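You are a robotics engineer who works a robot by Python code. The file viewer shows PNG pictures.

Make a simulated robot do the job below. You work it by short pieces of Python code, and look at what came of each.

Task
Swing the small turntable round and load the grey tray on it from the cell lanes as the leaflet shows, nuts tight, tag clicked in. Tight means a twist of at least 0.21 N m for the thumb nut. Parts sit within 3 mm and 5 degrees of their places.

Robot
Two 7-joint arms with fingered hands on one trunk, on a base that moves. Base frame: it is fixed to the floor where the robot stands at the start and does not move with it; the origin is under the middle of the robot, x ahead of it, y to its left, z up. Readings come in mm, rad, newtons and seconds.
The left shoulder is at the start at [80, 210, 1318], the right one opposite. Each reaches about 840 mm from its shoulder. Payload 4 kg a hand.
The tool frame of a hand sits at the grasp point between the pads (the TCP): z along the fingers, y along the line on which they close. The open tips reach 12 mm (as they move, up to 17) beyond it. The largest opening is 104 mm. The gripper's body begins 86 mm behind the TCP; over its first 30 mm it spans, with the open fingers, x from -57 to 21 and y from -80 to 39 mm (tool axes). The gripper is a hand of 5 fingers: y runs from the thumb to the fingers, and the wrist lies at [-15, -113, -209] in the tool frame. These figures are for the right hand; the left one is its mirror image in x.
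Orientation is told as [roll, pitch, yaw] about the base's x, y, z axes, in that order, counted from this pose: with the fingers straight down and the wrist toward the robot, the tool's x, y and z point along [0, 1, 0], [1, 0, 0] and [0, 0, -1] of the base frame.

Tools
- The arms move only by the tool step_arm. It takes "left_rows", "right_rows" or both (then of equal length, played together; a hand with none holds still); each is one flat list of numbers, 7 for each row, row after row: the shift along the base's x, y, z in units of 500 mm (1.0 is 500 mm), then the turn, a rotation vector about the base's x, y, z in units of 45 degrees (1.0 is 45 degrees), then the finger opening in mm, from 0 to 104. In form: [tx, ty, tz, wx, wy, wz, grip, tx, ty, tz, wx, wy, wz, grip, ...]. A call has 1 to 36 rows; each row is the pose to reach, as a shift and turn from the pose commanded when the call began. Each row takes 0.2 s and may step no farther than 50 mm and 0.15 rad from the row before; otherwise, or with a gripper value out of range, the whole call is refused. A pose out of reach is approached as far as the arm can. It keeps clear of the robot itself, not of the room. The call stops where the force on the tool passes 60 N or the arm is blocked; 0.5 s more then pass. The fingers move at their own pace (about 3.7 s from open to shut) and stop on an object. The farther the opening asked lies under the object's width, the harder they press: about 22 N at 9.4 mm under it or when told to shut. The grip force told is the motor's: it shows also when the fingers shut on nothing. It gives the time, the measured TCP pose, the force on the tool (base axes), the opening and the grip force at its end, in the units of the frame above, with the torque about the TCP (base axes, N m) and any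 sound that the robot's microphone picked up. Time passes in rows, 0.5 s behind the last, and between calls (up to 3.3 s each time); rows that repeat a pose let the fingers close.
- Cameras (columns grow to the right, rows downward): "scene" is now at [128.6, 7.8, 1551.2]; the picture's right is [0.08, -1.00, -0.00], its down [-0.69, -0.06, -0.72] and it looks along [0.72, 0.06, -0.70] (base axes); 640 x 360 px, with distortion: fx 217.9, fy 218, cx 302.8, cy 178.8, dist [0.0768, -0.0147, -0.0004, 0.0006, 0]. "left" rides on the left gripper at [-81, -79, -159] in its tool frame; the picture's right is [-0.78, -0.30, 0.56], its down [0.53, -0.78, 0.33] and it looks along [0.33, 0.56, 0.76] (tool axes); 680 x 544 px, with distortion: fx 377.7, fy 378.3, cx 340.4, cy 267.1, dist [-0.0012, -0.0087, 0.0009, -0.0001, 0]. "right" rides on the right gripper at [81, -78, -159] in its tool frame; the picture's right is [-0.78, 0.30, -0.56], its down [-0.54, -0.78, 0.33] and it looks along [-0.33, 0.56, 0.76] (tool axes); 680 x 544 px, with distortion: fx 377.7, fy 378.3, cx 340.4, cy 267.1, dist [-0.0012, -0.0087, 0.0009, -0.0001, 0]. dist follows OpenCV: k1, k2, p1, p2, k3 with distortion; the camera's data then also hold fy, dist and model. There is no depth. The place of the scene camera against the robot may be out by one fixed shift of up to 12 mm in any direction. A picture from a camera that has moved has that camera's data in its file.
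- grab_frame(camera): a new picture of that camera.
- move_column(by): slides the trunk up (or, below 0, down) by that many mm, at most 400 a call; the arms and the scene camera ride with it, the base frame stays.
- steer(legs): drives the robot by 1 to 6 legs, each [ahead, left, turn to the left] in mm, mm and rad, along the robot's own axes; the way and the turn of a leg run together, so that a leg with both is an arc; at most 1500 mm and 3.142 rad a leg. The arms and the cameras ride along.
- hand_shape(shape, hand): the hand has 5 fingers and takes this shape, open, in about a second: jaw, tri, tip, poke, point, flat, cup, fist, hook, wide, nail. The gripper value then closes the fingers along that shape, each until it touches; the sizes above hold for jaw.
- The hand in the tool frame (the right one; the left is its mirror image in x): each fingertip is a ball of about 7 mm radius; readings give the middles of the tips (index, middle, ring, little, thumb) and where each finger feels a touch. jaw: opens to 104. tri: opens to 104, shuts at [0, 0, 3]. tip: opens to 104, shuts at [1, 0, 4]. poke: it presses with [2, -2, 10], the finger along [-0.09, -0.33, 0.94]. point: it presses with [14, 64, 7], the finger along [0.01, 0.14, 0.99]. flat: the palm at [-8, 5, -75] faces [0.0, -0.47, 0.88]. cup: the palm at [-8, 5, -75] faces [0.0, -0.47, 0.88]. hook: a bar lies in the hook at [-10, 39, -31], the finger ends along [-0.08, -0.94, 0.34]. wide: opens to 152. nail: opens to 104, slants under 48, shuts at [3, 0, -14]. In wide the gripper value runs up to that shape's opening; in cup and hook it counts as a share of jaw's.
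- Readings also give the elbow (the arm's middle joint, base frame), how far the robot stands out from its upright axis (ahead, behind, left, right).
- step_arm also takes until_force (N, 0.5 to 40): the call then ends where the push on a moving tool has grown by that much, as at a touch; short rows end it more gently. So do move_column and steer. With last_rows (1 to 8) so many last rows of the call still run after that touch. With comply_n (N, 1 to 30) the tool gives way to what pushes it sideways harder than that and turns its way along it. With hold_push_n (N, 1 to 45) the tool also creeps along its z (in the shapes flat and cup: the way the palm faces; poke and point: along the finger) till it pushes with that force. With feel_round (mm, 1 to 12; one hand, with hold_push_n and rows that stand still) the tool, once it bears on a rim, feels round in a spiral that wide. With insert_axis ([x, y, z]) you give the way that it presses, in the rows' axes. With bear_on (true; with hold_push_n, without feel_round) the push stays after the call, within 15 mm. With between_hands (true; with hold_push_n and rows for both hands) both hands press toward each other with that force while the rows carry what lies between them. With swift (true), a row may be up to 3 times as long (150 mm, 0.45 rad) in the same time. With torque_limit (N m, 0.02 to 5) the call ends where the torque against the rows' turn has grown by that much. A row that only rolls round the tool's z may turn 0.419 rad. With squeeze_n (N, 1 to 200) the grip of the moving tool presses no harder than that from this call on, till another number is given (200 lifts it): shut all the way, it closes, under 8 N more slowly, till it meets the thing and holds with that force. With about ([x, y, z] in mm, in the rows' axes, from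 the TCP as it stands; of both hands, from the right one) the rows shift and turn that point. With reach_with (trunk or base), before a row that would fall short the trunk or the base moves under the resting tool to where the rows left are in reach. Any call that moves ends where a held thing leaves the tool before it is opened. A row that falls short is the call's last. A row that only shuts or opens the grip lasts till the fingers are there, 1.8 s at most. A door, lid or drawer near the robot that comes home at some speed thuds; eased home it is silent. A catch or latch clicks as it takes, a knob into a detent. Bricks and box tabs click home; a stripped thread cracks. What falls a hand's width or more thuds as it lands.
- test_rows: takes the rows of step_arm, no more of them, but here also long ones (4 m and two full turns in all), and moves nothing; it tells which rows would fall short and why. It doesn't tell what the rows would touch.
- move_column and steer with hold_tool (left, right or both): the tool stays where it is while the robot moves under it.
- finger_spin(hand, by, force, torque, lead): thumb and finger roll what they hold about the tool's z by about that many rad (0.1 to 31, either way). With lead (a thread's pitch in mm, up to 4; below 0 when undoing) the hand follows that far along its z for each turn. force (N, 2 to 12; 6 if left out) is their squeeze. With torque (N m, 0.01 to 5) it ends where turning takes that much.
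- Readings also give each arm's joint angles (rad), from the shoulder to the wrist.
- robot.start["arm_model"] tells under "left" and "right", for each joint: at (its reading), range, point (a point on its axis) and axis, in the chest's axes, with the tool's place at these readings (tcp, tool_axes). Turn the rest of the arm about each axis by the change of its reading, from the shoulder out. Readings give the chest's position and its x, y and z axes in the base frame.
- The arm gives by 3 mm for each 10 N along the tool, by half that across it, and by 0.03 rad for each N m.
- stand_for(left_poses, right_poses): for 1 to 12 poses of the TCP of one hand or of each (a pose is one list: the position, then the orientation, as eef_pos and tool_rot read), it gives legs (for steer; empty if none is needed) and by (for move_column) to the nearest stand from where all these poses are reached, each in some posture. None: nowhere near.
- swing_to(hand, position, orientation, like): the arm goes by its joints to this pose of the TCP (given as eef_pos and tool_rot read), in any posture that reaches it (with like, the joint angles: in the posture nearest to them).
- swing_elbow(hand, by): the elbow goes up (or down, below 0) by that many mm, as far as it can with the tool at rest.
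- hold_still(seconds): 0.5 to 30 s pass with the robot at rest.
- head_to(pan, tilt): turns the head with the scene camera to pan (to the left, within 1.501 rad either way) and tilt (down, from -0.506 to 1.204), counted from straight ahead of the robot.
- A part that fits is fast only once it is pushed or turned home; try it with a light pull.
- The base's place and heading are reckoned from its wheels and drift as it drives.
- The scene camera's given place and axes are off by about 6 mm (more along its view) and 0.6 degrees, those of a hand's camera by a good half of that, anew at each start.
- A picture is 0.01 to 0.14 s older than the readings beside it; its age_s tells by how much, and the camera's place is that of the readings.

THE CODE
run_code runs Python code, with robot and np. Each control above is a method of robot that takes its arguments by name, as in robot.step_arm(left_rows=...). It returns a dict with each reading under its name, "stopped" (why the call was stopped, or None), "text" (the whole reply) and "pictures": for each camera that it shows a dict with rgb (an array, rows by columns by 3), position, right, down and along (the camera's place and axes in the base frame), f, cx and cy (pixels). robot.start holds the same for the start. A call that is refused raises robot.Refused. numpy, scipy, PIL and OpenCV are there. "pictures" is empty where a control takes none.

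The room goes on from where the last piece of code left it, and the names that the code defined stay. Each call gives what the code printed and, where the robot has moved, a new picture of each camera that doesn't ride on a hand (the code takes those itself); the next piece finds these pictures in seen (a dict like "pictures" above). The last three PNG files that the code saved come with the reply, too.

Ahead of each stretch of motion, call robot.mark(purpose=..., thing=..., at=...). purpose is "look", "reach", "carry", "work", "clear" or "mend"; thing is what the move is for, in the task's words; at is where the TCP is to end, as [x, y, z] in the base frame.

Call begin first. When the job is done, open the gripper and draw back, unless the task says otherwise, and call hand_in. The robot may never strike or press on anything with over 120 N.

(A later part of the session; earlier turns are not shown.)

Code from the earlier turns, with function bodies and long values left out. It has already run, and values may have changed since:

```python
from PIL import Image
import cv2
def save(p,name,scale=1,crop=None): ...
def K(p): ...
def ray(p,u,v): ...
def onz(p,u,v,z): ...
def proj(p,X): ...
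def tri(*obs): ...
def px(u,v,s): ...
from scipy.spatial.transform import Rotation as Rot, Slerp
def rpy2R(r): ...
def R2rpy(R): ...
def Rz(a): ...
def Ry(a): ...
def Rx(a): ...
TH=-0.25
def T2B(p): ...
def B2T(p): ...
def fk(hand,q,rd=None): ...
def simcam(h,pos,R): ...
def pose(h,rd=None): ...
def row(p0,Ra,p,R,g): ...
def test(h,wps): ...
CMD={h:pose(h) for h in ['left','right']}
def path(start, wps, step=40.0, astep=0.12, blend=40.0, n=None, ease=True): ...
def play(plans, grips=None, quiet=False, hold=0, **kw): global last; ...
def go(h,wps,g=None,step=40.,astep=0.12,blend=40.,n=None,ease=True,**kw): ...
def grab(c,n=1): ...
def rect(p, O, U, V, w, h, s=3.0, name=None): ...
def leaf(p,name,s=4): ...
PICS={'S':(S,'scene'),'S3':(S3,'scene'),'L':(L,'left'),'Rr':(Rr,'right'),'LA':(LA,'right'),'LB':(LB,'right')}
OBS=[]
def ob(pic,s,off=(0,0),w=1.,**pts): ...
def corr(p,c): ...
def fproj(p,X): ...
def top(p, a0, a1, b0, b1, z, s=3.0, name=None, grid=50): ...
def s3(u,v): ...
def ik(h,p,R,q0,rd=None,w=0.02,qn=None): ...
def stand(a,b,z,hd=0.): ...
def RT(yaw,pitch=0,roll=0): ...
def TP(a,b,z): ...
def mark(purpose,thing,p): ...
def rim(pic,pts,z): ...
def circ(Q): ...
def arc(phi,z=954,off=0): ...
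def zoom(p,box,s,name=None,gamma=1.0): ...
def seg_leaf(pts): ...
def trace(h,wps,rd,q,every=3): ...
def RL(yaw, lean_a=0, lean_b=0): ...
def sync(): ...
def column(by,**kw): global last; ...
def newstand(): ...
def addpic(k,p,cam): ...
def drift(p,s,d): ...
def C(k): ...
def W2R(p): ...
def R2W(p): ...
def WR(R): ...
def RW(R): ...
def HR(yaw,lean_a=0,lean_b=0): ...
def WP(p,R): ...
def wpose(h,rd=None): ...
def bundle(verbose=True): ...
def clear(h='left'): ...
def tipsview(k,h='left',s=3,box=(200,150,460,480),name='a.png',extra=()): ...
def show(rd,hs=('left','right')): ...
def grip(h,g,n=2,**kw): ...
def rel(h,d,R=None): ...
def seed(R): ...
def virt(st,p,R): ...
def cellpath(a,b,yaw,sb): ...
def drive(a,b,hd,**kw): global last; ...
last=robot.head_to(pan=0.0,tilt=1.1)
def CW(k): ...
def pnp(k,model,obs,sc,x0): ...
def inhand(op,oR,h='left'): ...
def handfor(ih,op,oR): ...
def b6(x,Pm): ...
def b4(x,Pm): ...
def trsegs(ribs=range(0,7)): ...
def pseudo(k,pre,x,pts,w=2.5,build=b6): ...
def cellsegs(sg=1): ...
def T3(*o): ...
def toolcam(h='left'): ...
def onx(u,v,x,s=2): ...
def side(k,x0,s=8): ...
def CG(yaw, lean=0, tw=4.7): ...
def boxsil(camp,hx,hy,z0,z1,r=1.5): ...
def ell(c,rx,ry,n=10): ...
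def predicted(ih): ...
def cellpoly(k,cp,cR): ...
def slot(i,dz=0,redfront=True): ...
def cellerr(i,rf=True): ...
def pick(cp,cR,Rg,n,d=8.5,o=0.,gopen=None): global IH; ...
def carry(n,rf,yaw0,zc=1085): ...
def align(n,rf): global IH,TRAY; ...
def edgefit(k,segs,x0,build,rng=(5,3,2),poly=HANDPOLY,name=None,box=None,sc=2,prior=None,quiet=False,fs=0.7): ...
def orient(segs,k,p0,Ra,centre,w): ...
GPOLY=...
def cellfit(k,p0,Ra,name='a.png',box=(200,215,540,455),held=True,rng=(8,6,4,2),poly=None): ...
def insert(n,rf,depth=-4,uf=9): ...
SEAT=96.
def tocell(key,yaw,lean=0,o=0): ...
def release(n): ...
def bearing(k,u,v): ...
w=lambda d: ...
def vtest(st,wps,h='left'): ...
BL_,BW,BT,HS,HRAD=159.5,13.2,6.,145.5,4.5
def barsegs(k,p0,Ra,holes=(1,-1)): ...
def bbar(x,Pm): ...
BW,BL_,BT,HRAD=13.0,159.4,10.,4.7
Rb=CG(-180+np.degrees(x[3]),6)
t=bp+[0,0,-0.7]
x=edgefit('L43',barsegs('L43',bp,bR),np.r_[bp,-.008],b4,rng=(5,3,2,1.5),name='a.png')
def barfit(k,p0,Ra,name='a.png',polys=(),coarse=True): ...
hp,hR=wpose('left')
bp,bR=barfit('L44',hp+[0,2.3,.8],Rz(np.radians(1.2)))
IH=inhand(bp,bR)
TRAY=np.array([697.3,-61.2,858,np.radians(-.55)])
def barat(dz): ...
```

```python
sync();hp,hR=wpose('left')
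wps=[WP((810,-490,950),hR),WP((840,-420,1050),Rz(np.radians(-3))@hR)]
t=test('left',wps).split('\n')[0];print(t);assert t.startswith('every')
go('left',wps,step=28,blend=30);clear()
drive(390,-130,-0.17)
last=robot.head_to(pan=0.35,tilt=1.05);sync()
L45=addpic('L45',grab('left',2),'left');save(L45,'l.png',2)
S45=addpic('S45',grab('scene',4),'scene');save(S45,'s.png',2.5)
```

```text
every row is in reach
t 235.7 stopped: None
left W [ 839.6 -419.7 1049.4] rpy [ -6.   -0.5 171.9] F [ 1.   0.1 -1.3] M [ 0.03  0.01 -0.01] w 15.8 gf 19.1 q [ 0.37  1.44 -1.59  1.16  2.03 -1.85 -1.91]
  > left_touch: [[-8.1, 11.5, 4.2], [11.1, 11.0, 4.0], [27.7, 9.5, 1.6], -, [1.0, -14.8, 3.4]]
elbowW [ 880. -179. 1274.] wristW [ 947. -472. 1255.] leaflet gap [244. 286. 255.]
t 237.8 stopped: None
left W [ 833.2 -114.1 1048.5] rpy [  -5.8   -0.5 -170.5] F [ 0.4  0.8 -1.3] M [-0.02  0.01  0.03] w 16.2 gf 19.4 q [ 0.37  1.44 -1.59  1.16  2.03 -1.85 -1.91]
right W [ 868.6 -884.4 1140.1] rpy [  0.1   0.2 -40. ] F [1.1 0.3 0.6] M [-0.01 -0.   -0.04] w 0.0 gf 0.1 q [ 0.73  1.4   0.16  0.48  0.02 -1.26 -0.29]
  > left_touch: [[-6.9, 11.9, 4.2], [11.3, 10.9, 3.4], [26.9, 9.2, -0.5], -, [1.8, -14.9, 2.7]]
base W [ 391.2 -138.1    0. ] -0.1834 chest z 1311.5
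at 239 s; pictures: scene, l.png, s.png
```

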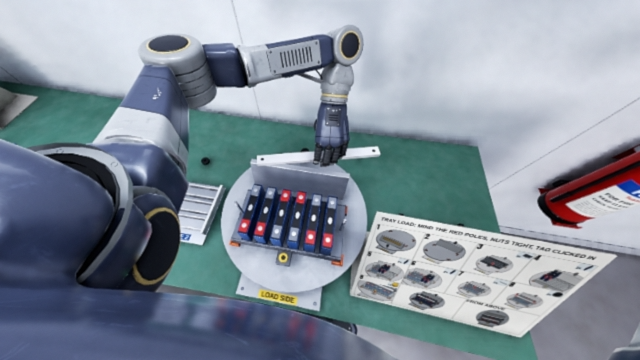

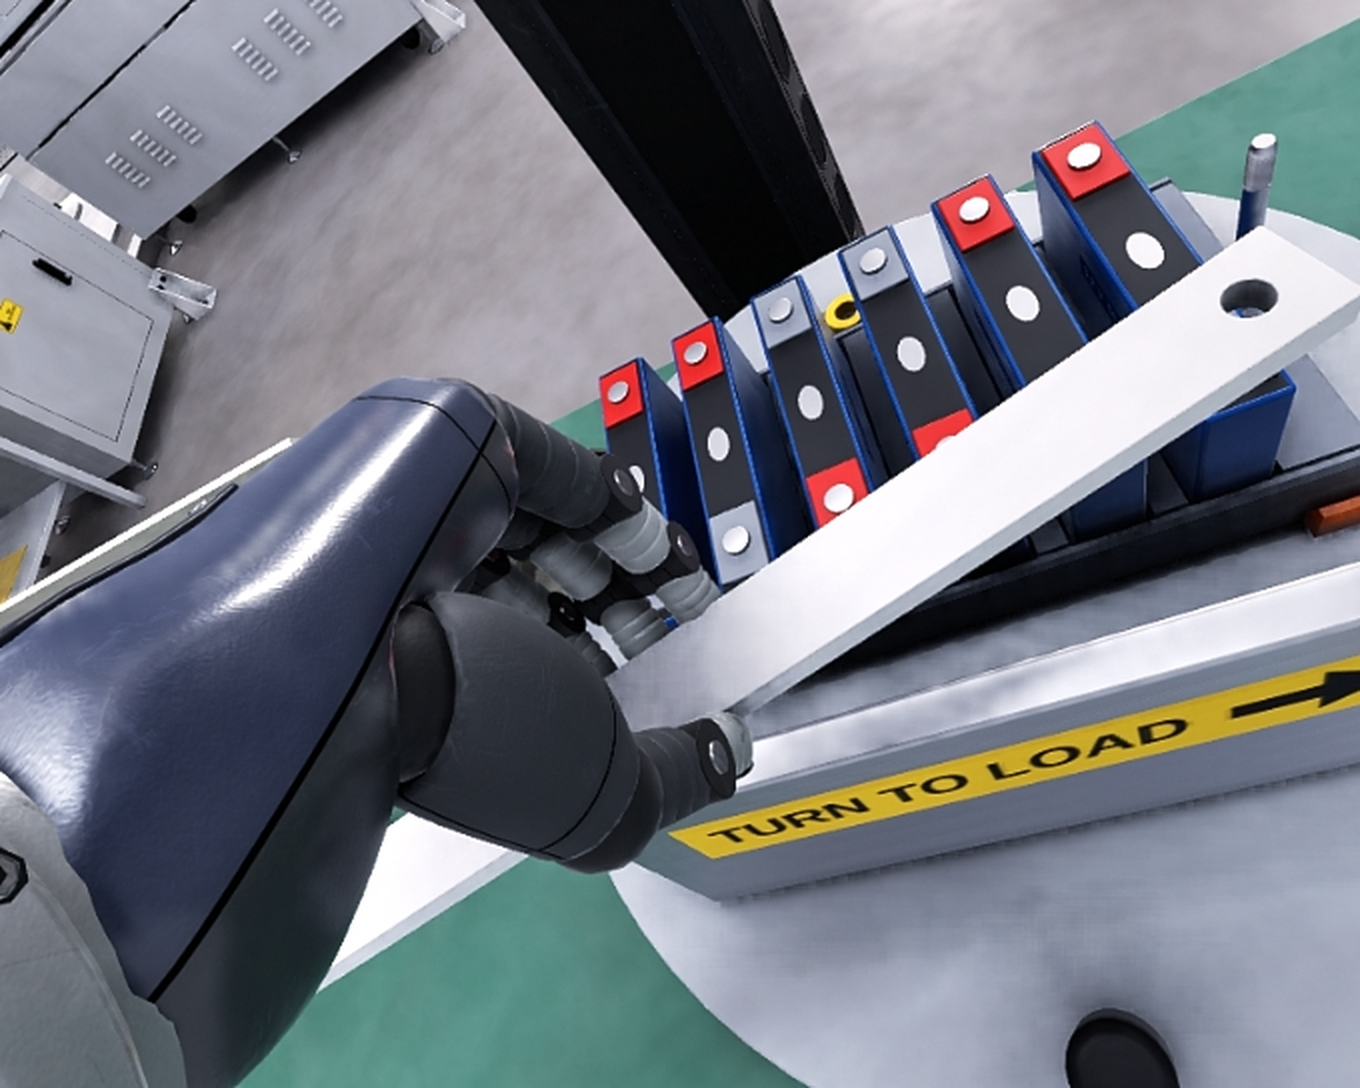

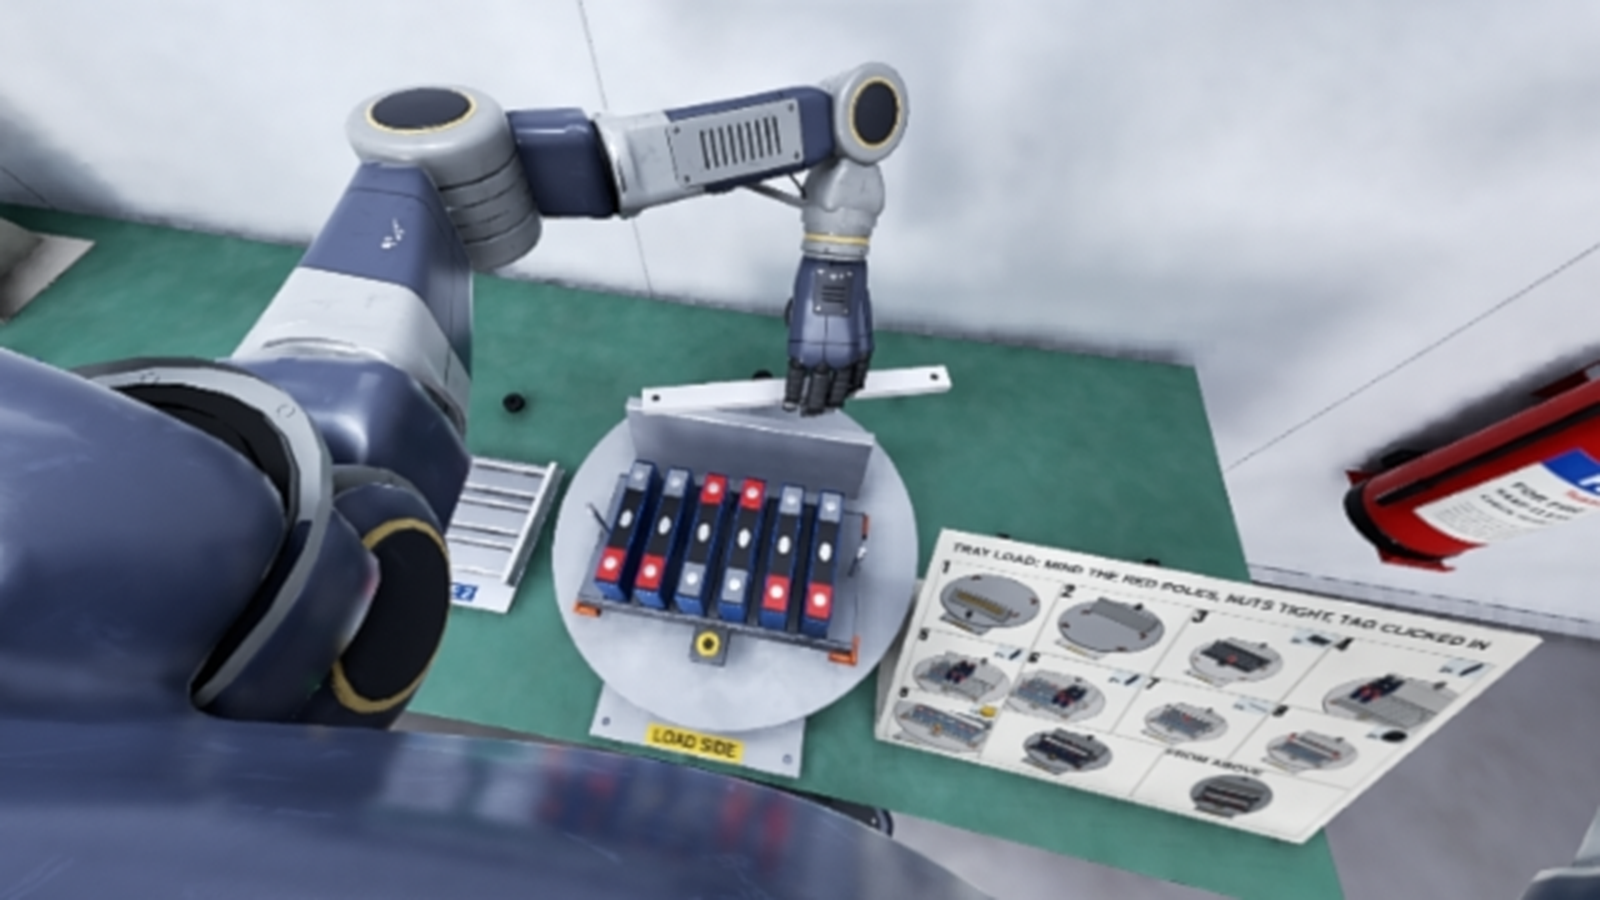

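```python
ob('S45',2.5,baseL=(590,734),baseR=(799,776),scrL=(606,721),scrR=(787,759),leafBL=(874,738),leafTL=(944,529),leafTR=(1543,638),leafBR=(1302,842),tabBR=(1195,366),laneFR=(507,612),cv1=(626,518),cv2=(664,525),cv3=(703,532),cv4=(743,538),cv5=(783,545),cv6=(824,551),nseat=(707,644))
ob('L45',2,cv1=(1144,250),cv2=(1021,302),cv3=(911,354),cv4=(811,401),cv5=(718,443),cf1=(1084,154),cf2=(974,207),cf3=(873,260),cf4=(782,308),cf5=(695,352),cf6=(618,390),cb4=(838,495),cb5=(735,539),nsL=(1264,141))
ob('L40',2,cv6=(824,634),cv5=(908,732),cv4=(1009,853),cv3=(1140,1000),cf6=(940,546),cf5=(1034,635),cf4=(1149,744),cf3=(1296,878),cb5=(776,824),cb4=(866,962),nsR=(757,531),nseat=(1257,769))
ob('Lh2',2,nsL=(888,1012))
def disc(k,name,c,rx,ry,rng=(5,3,2),w=(0,.5,.5),poly=None,wt=1.5):
    c=np.array(c,float);sg=orient(ell((0,0,0),rx,ry,12),k,c,np.eye(3),(0,0,0),w)
    u=fproj(CW(k),c)[0];pl=GPOLY if poly is None else poly
    if not(15<u[0]<665 and 15<u[1]<529) or cv2.pointPolygonTest(pl,(float(u[0]),float(u[1])),True)>-10: return None
    x=edgefit(k,sg,[0,0,1],lambda x,Pm:Pm*x[2]+c+[x[0],x[1],0],rng=rng,poly=pl,quiet=True,prior=lambda x:np.array([(x[2]-1)*3]))
    u=fproj(CW(k),c+[x[0],x[1],0])[0]
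    if name: OBS[:]=[o for o in OBS if not(o[0]==k and o[1]==name)];OBS.append((k,name,u[0],u[1],wt))
    return x
for k,ii in (('Lh3',(1,2)),('Lh4',(2,3)),('Lh5',(3,4)),('Lh6',(4,5))):
    for i in ii:
        c=slot(i)[0];print(k,i,disc(k,'cv%d'%i,c,9,5.15),disc(k,'cf%d'%i,c+[-52.1,.5,4.5],5.75,5.75))
X=bundle(('cv','cf','ns'))
```

```text
Lh3 1 [-0.285 -0.881  0.993] [-0.049 -0.916  0.981]
Lh3 2 [-1.093 -0.337  0.997] [-0.871 -0.452  0.981]
Lh4 2 [-2.034 -0.026  0.99 ] [-1.746  0.053  0.979]
Lh4 3 [-2.041 -0.023  0.995] [-1.779  0.057  0.97 ]
Lh5 3 [-0.397  1.096  0.99 ] [-0.027  0.906  0.969]
Lh5 4 [1.114 0.646 0.997] [1.411 0.178 0.971]
Lh6 4 None [ 1.555 -0.989  0.981]
Lh6 5 [ 1.73  -1.258  1.   ] [ 1.632 -1.221  0.995]
scene [2.7 6.2 3.4] [-3.4 -3.4  1.5]
left [-0.4  0.4  5.8] [-5.4  2.5  1.7]
right [ 0.7 -3.2  7.2] [-4.2  3.4  8.1]
drift [(array([1.8, 0.6]), np.float64(20.6)), (array([-7.,  0.]), np.float64(18.9)), (array([0.7, 2.9]), np.float64(28.5)), (array([-3.4,  2.9]), np.float64(29.4))]
rms 0.34 worst [('L10', 'trayBL', 1.6), ('L15', 'tabBR', 1.7), ('LA', 'studL', 1.3)]
cf1 [646.5  49.  958.6]
cf2 [645.2   5.9 958.9]
cf3 [645.  -37.8 957.9]
cf4 [646.1 -82.3 958. ]
cf5 [ 645.8 -126.4  958. ]
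cf6 [ 645.9 -170.   959. ]
cv1 [698.3  48.5 953.4]
cv2 [697.    5.4 953.8]
cv3 [696.9 -38.3 953.1]
cv4 [698.  -82.5 953.1]
cv5 [ 697.9 -126.9  953.7]
cv6 [ 698.1 -170.4  955.2]
nsL [698.4  84.9 979.1]
nseat [596.2 -59.7 885.2]
at 239 s; pictures: none, as the robot has not moved
```

```python
bp,bR=barfit('L45',*predicted(IH),name=None);IH=inhand(bp,bR);print(IH[0])
TRAY=np.array([697.0,-60.7,857.7,np.radians(-.55)])
sync()
wps=[WP(*handfor(IH,*barat(62))),WP(*handfor(IH,*barat(33)))]
t=test('left',wps+[WP(*handfor(IH,*barat(-3)))]).split('\n')[0];print(t);assert t.startswith('every')
go('left',wps,step=22,astep=.06,blend=20)
def barcheck(k):
    global IH
    addpic(k,grab('left',2),'left');addpic('S'+k,grab('scene',5),'scene')
    bp,bR=barfit(k,*predicted(IH));IH=inhand(bp,bR)
    V=np.array([[a*(BW+1),b*(BL_+1),c] for a in(-1,1) for b in (-1,1) for c in (-BT-1,1)]);pl=cv2.convexHull(fproj(CW(k),V@bR.T+bp).astype(np.int32))[:,0]
    A=[];B=[]
    for n in ['cf%d'%i for i in range(1,7)]+['cb4','cb5']+['cv1','cv2']:
        c=B2T(X[n]);u=fproj(CW(k),c)[0]
        if cv2.pointPolygonTest(pl,(float(u[0]),float(u[1])),True)>-14: continue
        x=disc(k,None,c,*((9,5.15) if n[1]=='v' else (5.7,5.7)),rng=(8,5,3,2))
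        if x is not None: print(n,x.round(2));A.append(c);B.append(c+[x[0],x[1],0])
    print('holes (bottom)',(bp+bR@[0,HS,-BT]).round(1),(bp+bR@[0,-HS,-BT]).round(1),'yaw',np.degrees(Rot.from_matrix(bR).as_rotvec()).round(2))
    zoom(PICS['S'+k][0],(210,160,380,280),7,'s.png')
    return bp,bR
bp,bR=barcheck('L46')
```

```text
edgefit L45 n 236 med res 0.09
bar [ 833.2 -109.2 1048.7] d pos [-0.2  4.4 -0.6] d rot [-0.19  0.33 -1.36]
[-5.464  0.558  1.144]
every row is in reach
t 241.5 stopped: None
left W [695.4 -66.2 996.9] rpy [ -5.7  -0.8 173.9] F [-0.7  0.1 -2. ] M [0.   0.   0.01] w 16.2 gf 19.7 q [ 0.58  1.3  -1.75  1.74  1.88 -1.72 -1.82]
  > left_touch: [[-6.5, 12.8, 3.2], [11.4, 10.9, 3.4], [26.6, 8.5, -0.2], -, [0.1, -13.9, 2.7]]
edgefit L46 n 275 med res 0.1
bar [696.8 -65.2 995.8] d pos [ 1.4 -4.6 -0.6] d rot [ 0.07  0.39 -0.23]
cf1 [0.91 0.73 1.01]
cf2 [1.15 0.71 1.01]
cf3 [0.63 0.7  0.99]
cb4 [0.47 1.59 0.99]
cb5 [0.46 1.23 0.99]
holes (bottom) [698.7  80.2 985.3] [ 694.7 -210.8  986.2] yaw [-0.18  0.43 -0.78]
at 241 s; pictures: scene, a.png, s.png
```

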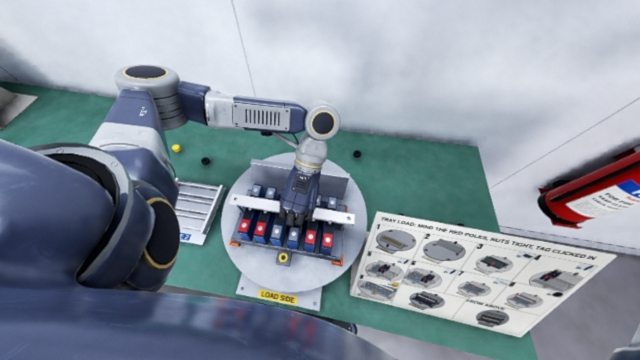

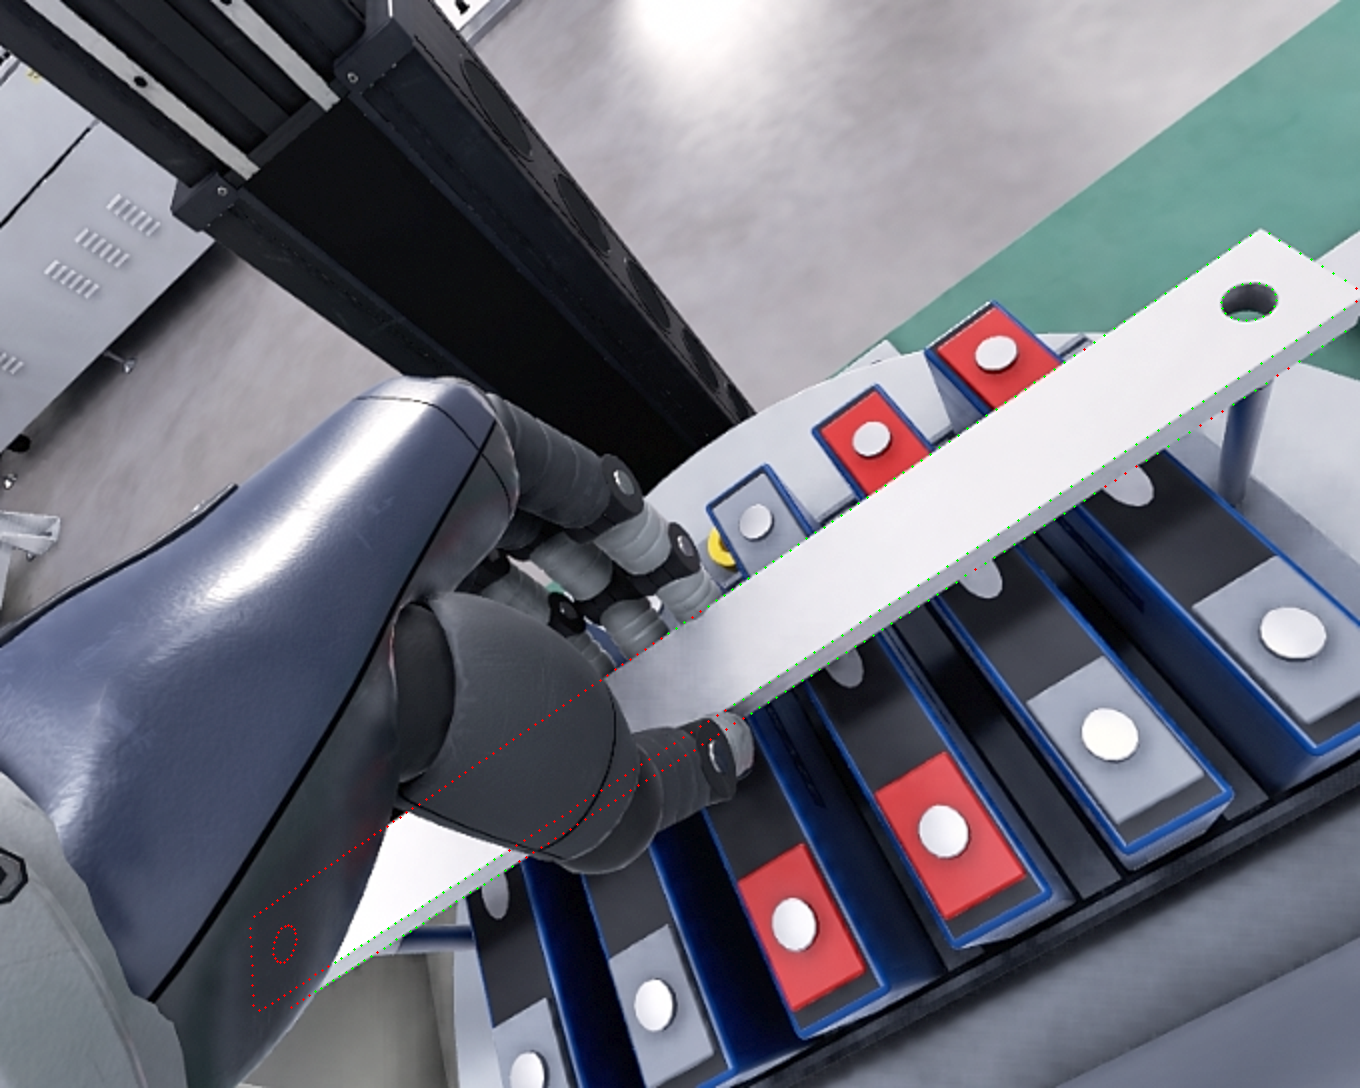

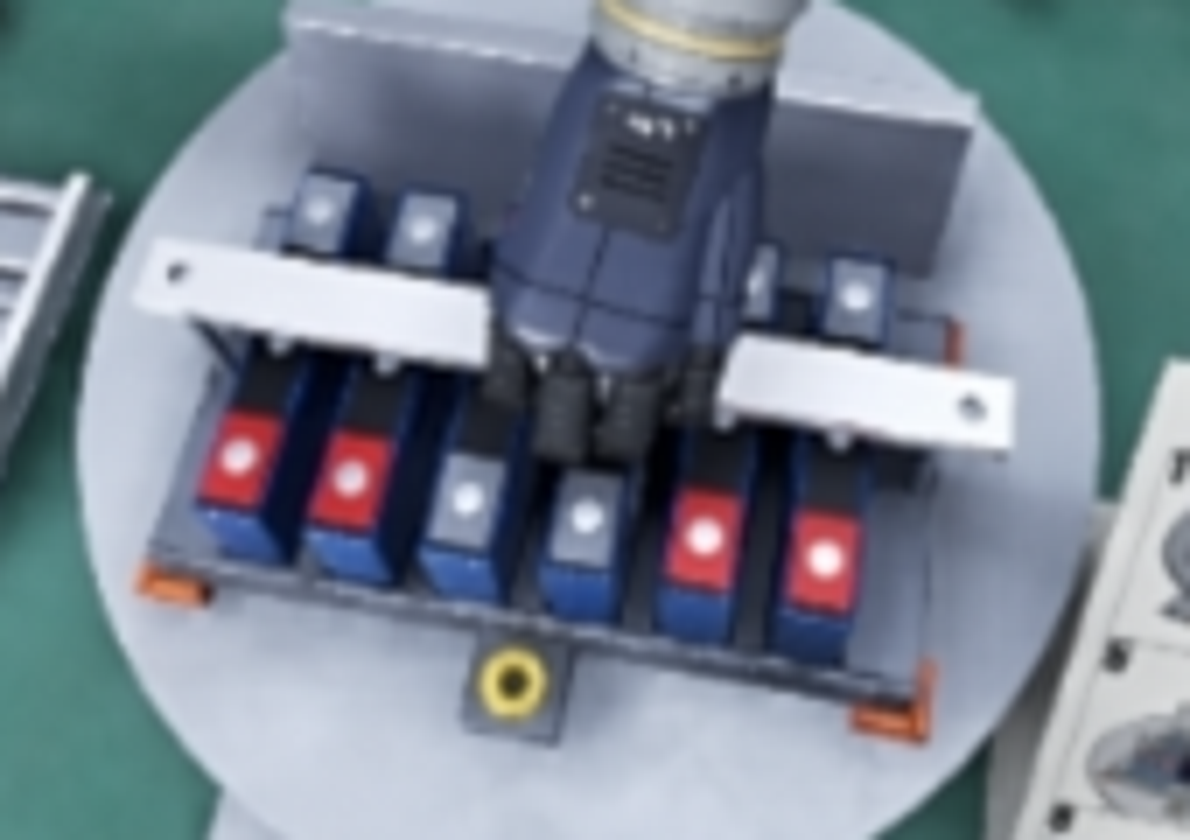

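```python
def studfit(k,c,z0,z1,r=3.2):
    cam=CW(k)['position'];c=np.array(c,float);d=c-cam[:2];d/=np.linalg.norm(d);n=np.array([-d[1],d[0],0]);c3=np.r_[c,0]
    sg=[(c3+s*r*n+[0,0,z0],c3+s*r*n+[0,0,z1],0) for s in (1,-1)]
    def bld(x,Pm): return Pm+np.outer(x[0]+((Pm-c3)@n)*(x[1]-1),n)
    x=edgefit(k,sg,[0,1],bld,rng=(4,3,2),poly=None,quiet=True);print('stud',c,'shift',(x[0]*n[:2]).round(2),'radius',round(r*x[1],2));return x[0]*n[:2]
studfit('L46',(699.2,85.7),908,945);studfit('L46',(696,-205),925,950)
print(onz(CW('L46'),*px(1234,496,2),897.7))
TRAY=np.array([697.6,-59.7,857.7,np.radians(-.62)])
sync();go('left',[WP(*handfor(IH,*barat(29.5)))],step=3)
bp,bR=barcheck('L47')
studfit('L47',(699.2,85.7),908,945);studfit('L47',(696,-205),925,950);
```

```text
stud [699.2  85.7] shift [-0.27 -0.23] radius 3.84
stud [ 696. -205.] shift [-0.26  0.11] radius 1.91
[701.094  85.056 897.7  ]
t 242.5 stopped: None
left W [697.1 -60.9 993.7] rpy [ -5.9  -0.3 173.8] F [ 0.8  0.5 -1.1] M [0.01 0.   0.  ] w 15.8 gf 18.0 q [ 0.59  1.31 -1.77  1.75  1.87 -1.71 -1.83]
  > left_touch: [[-6.5, 13.2, 4.2], [10.3, 11.5, 4.4], [26.5, 9.0, -0.9], -, [-0.4, -14.2, 3.3]]
edgefit L47 n 280 med res 0.1
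bar [696.9 -60.6 994. ] d pos [-1.7 -0.6  1.4] d rot [-1.59 -0.34  2.14]
cf1 [-0.55  0.36  1.02]
cf2 [-0.17  0.17  1.01]
cf3 [-0.71  0.04  0.99]
cb4 [-0.67  0.91  0.99]
cb5 [-0.69  0.35  1.  ]
holes (bottom) [693.7  84.5 980. ] [ 700.2 -206.3  988. ] yaw [-1.58 -0.4   1.3 ]
stud [699.2  85.7] shift [-1.11 -0.96] radius 3.82
stud [ 696. -205.] shift [-0.09  0.04] radius 2.89
at 243 s; pictures: scene, a.png, s.png
```

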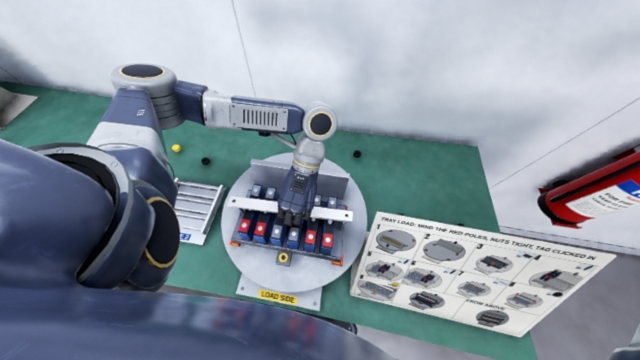

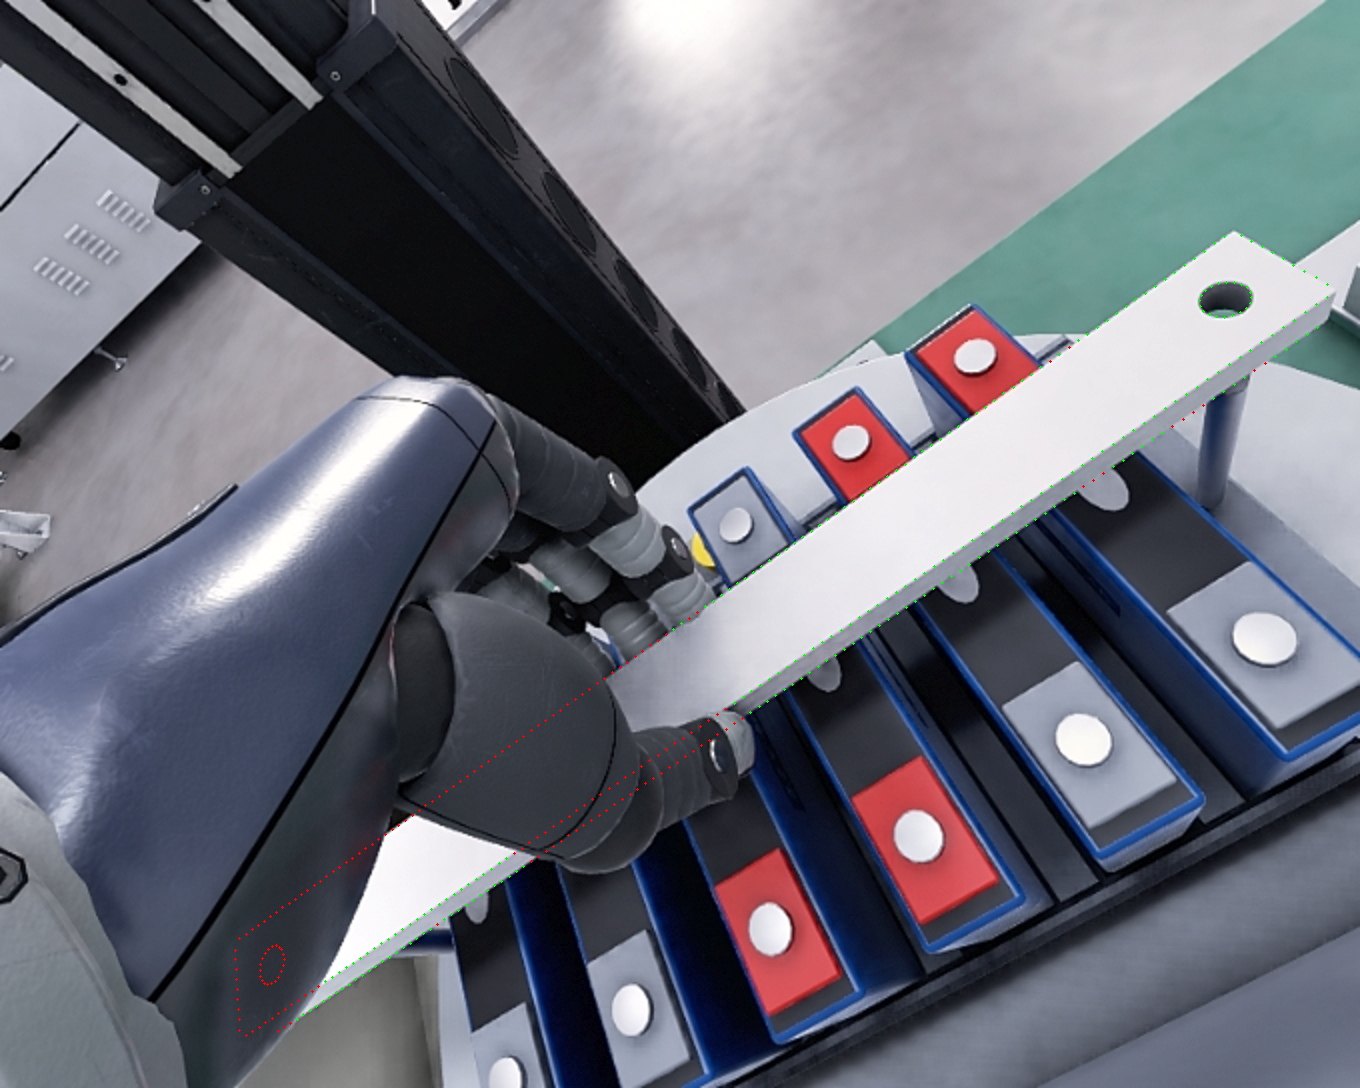

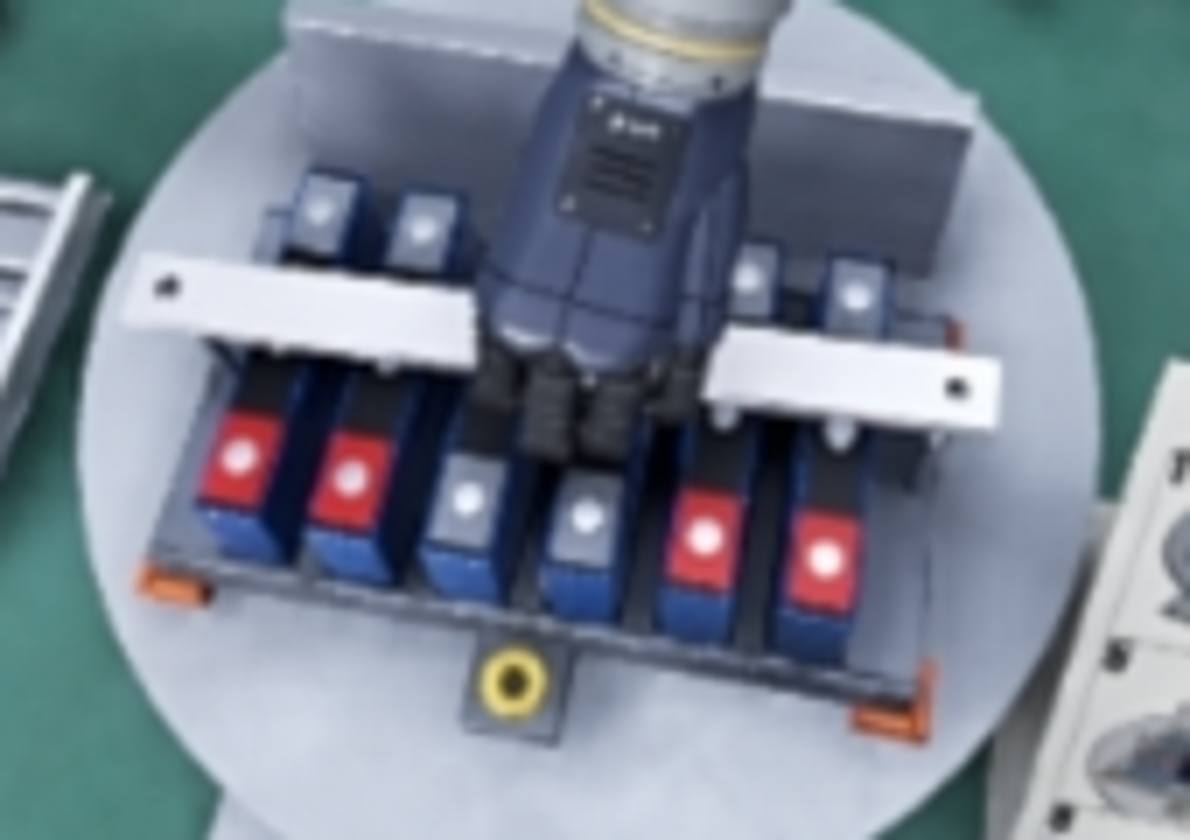

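```python
def holepx(p):
    g=p['rgb'][110:190,570:660].astype(float).mean(2);n,lab,st,cen=cv2.connectedComponentsWithStats((g<150).astype(np.uint8))
    c=[(cen[i]+[570,110]).round(1) for i in range(1,n) if 100<st[i,4]<700 and st[i,0]>0 and st[i,1]>0 and st[i,0]+st[i,2]<90 and st[i,1]+st[i,3]<80];return c
print(holepx(PICS['L44'][0]),holepx(PICS['L45'][0]),holepx(PICS['L46'][0]),holepx(PICS['L47'][0]),holepx(grab('left')))
for i in range(4):
    last=robot.hold_still(seconds=0.5)
    print(last['t'],last['left_grip_force'],last['left_width'],holepx(grab('left')),last['left_fingertips'],last['left_wrist_force'])
```

```text
[array([615.3, 144.1])] [array([624.2, 148.6])] [array([624.2, 150.5])] [array([612.2, 149.4])] [array([612.3, 149.4])]
243.0 18.1 15.8 [array([612.3, 149.4])] [[-5.4, 16.6, 4.2], [11.6, 15.8, 4.5], [28.4, 14.3, -0.8], [43.0, 10.8, -12.4], [-0.1, -19.2, 3.2]] [0.1, -0.6, -1.0]
243.5 17.9 15.8 [array([612.2, 149.4])] [[-5.4, 16.6, 4.2], [11.6, 15.8, 4.5], [28.4, 14.3, -0.8], [43.0, 10.8, -12.4], [-0.1, -19.2, 3.2]] [0.0, 0.7, -1.7]
244.0 18.4 15.7 [array([618.9, 152.9])] [[-5.4, 16.6, 4.2], [11.6, 15.8, 4.5], [27.4, 13.8, 0.6], [43.0, 10.8, -12.4], [0.6, -18.5, 2.9]] [0.0, -0.8, -1.8]
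244.6 18.6 15.7 [array([618.8, 152.8])] [[-5.4, 16.6, 4.2], [11.6, 15.8, 4.5], [27.4, 13.8, 0.6], [43.0, 10.8, -12.4], [0.6, -18.5, 2.9]] [0.7, -0.5, -1.2]
at 245 s; pictures: scene
```

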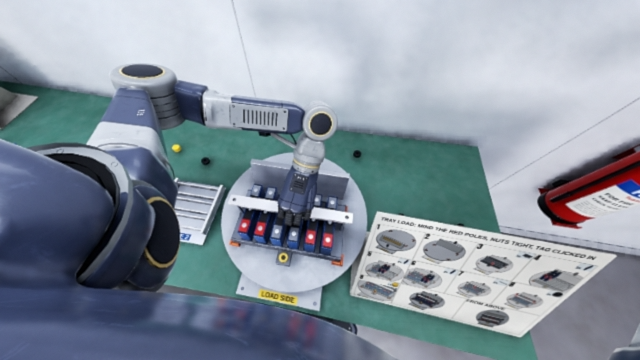

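```python
def barcheck(k,pics=True):
    global IH
    addpic(k,grab('left',2),'left')
    bp,bR=barfit(k,*predicted(IH),name=None);IH=inhand(bp,bR)
    V=np.array([[a*(BW+1),b*(BL_+1),c] for a in(-1,1) for b in (-1,1) for c in (-BT-1,1)]);pl=cv2.convexHull(fproj(CW(k),V@bR.T+bp).astype(np.int32))[:,0]
    D_=[]
    for n in ['cf1','cf2','cf3','cb4','cb5']:
        c=B2T(X[n]);u=fproj(CW(k),c)[0]
        if cv2.pointPolygonTest(pl,(float(u[0]),float(u[1])),True)>-14: continue
        x=disc(k,None,c,5.7,5.7,rng=(8,5,3,2))
        if x is not None: D_.append(x[:2])
    off=np.median(D_,0);sL=np.array([698.5,84.7])+off;sR=np.array([695.8,-206.3])+off
    hL=bp+bR@[0,HS,-BT];hR_=bp+bR@[0,-HS,-BT]
    print('view off',off.round(1),'L hole-stud',(hL[:2]-sL).round(1),'z',hL[2].round(1),'R hole-stud',(hR_[:2]-sR).round(1),'z',hR_[2].round(1),'rot',np.degrees(Rot.from_matrix(bR).as_rotvec()).round(2))
    studfit(k,sL,908,945,3.8)
    if pics:
        addpic('S'+k,grab('scene',5),'scene')
        Image.fromarray(np.hstack([zoom(PICS['S'+k][0],(210,160,380,280),5),zoom(PICS[k][0],(530,110,680,260),4)])).save('s.png')
    return bp,bR,sL,sR
play({'left':[CMD['left']]*4},{'left':0},squeeze_n=11)
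bp,bR,sL,sR=barcheck('L48')
```

```text
t 245.8 stopped: None
left W [697.3 -61.2 993.9] rpy [ -5.9  -0.3 173.8] F [ 0.6 -0.4 -1.6] M [ 0.01  0.   -0.02] w 17.7 gf 11.0 q [ 0.59  1.31 -1.77  1.75  1.87 -1.71 -1.83]
  > left_mean force: [0.15, 0.15, -1.39]
  > left_touch: [[-7.4, 11.7, 3.7], [10.6, 10.9, 4.6], [27.9, 10.2, 0.2], -, [2.1, -15.0, 3.0]]
  > right_mean force: [-0.19, 0.12, -0.02]
edgefit L48 n 259 med res 0.1
bar [697.7 -61.4 994.3] d pos [ 0.6 -0.5  0.1] d rot [ 1.14  0.21 -4.48]
view off [-0.7  0.3] L hole-stud [ 8.  -1.2] z 983.1 R hole-stud [-5.5 -0.7] z 985.4 rot [-0.45 -0.14 -3.18]
stud [697.803  85.02 ] shift [0.14 0.12] radius 3.71
at 246 s; pictures: scene, s.png
```

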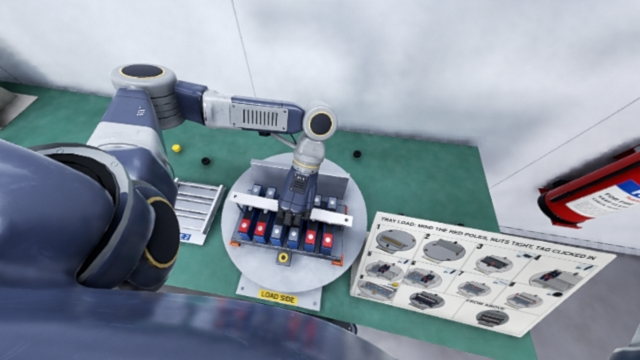

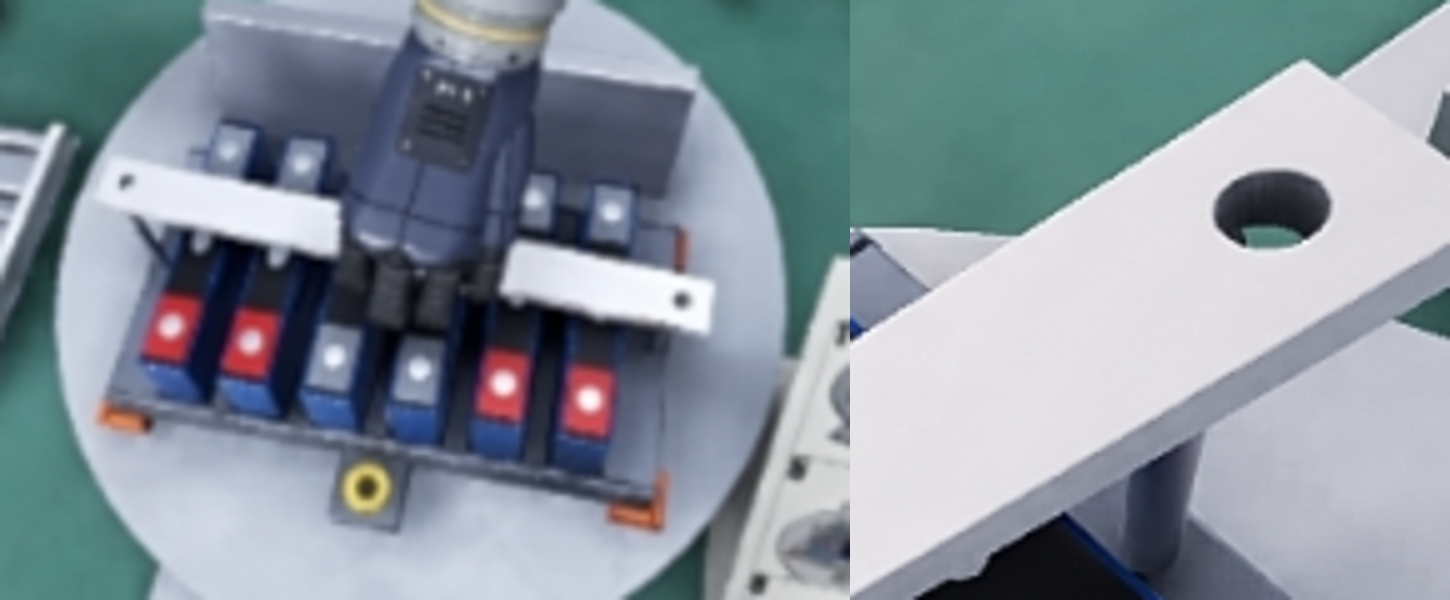

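```python
def bargoal(zL,zR,dL=(0,0),dR=(0,0)):
    A=np.r_[sL+dL,zL];B=np.r_[sR+dR,zR];y=(A-B)/np.linalg.norm(A-B);xx=np.cross(y,[0,0,1]);xx/=np.linalg.norm(xx);R=np.c_[xx,y,np.cross(xx,y)]
    return WP(*handfor(IH,(A+B)/2+R[:,2]*BT,R))
sync();go('left',[bargoal(982.5,983.5)],step=3,astep=.015)
bp,bR,sL,sR=barcheck('L49')
```

```text
t 247.2 stopped: None
left W [696.2 -59.3 993.8] rpy [ -6.2  -0.6 176.9] F [-0.3  0.3 -2. ] M [-0.02 -0.06  0.02] w 17.7 gf 11.4 q [ 0.62  1.3  -1.77  1.75  1.87 -1.7  -1.8 ]
  > left_touch: [[-6.9, 12.1, 5.1], [9.6, 10.7, 4.9], [26.9, 9.4, -0.3], -, [1.0, -13.2, 3.6]]
edgefit L49 n 268 med res 0.1
bar [697.1 -58.6 992.3] d pos [ 0.5  0.9 -1.8] d rot [-0.38 -0.68  1.2 ]
view off [0.5 1.3] L hole-stud [-4.6  0.8] z 981.0 R hole-stud [3.7 0.9] z 983.7 rot [-0.52 -0.62  1.11]
stud [699.025  85.994] shift [0.08 0.07] radius 3.84
at 247 s; pictures: scene, s.png
```

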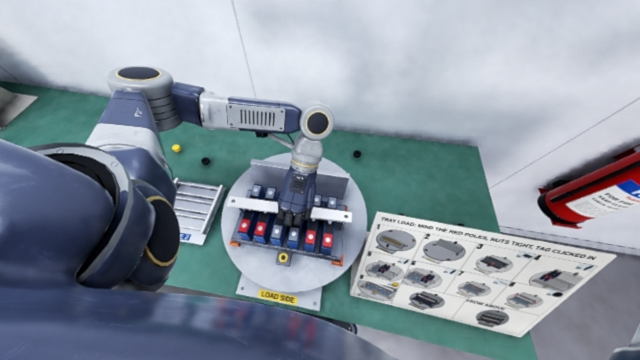

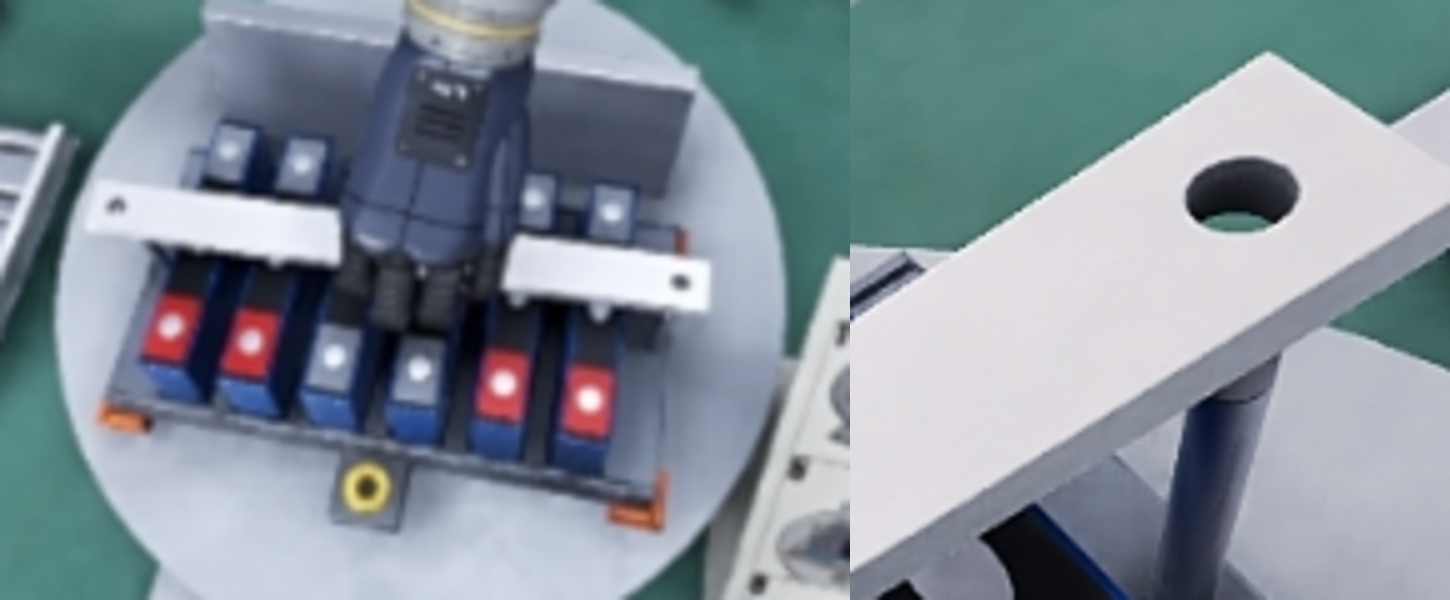

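```python
sync();play({'left':[bargoal(981,984,(-2,0),(2,0)),bargoal(980.5,984),bargoal(980,984),bargoal(978,982.5),bargoal(976,981)]})
bp,bR,sL,sR=barcheck('L50')
```

```text
t 248.7 stopped: None
left W [697.9 -59.7 989.5] rpy [ -5.8  -1.1 174.9] F [ 0.6  0.5 -1. ] M [ 0.   -0.01  0.  ] w 18.2 gf 10.6 q [ 0.6   1.29 -1.78  1.74  1.87 -1.7  -1.83]
  > left_touch: [[-6.7, 12.9, 3.5], [9.3, 11.3, 4.8], [26.6, 9.2, 0.0], -, [-0.8, -14.0, 3.6]]
edgefit L50 n 279 med res 0.1
bar [698.3 -59.8 989.4] d pos [-0.5 -0.8  1.4] d rot [0.4  0.26 1.41]
view off [0.7 0.5] L hole-stud [-2.5  0.4] z 978.2 R hole-stud [3.2 0.4] z 980.7 rot [-0.49  0.25  0.59]
stud [699.17   85.229] shift [-0.16 -0.15] radius 3.83
at 249 s; pictures: scene, s.png
```

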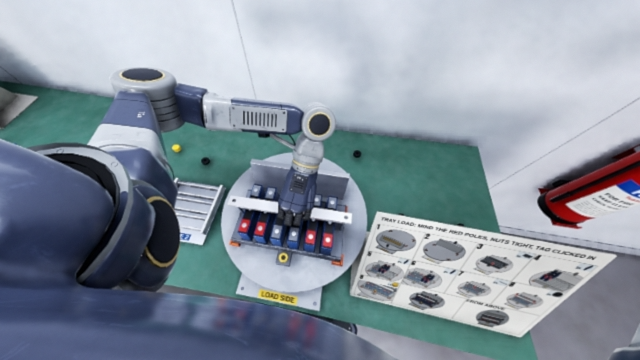

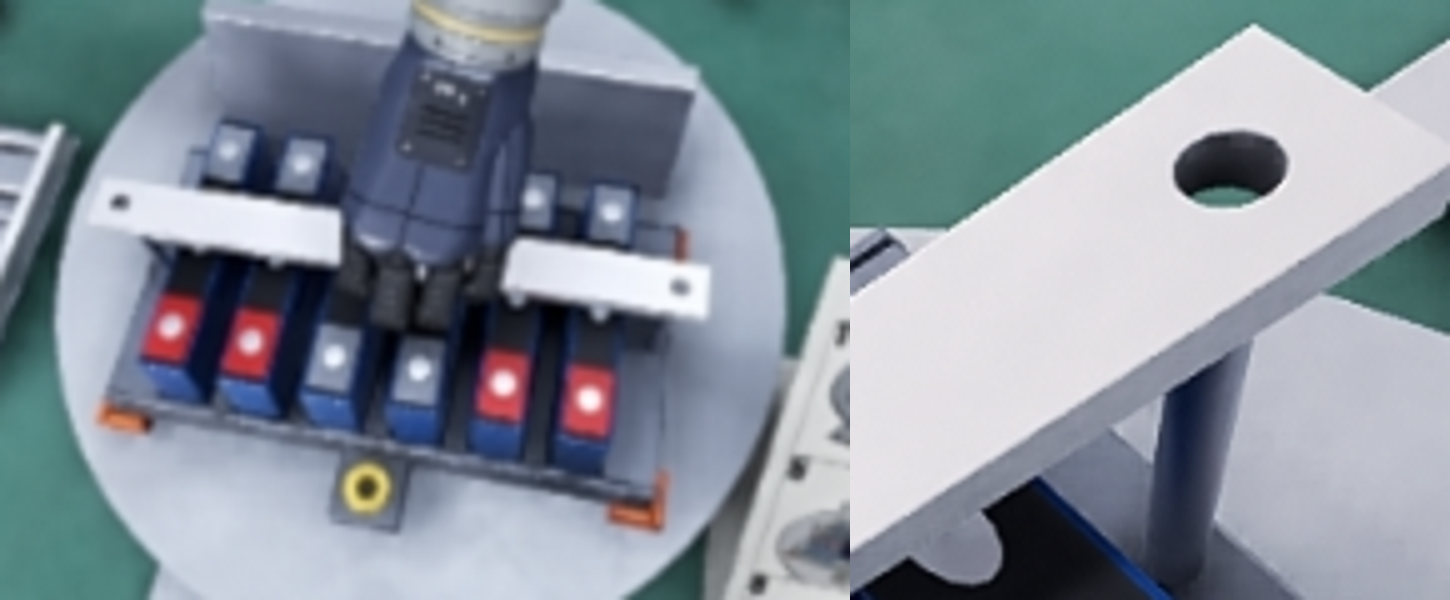

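```python
sync();play({'left':[bargoal(977.2,980.7,(-1.2,0),(2,0)),bargoal(976.2,980.6,(0,0),(.8,0)),bargoal(975.2,980.4,(1,0),(-.4,0)),bargoal(974,980.2,(1.8,0),(-1.3,0)),bargoal(973,980,(2,0),(-1.6,0))]})
bp,bR,sL,sR=barcheck('L51')
```

```text
t 249.9 stopped: None
left W [697.2 -59.9 987.4] rpy [ -4.8  -0.9 173.2] F [-0.5  0.2 -0.8] M [ 0.   -0.01 -0.03] w 18.7 gf 10.6 q [ 0.6   1.28 -1.78  1.74  1.85 -1.7  -1.86]
  > left_touch: [[-6.9, 14.1, 4.8], [10.3, 11.3, 4.1], [27.0, 8.6, -0.3], -, [-0.4, -13.9, 2.8]]
edgefit L51 n 278 med res 0.1
bar [696.1 -60.6 986.1] d pos [-1.5 -0.7 -1.2] d rot [-0.33  0.09  0.28]
view off [-0.3  0.2] L hole-stud [-0.  -0.5] z 971.4 R hole-stud [-1.6 -0.3] z 980.9 rot [-1.87  0.16 -0.84]
stud [698.241  84.935] shift [-0.21 -0.19] radius 3.84
at 250 s; pictures: scene, s.png
```

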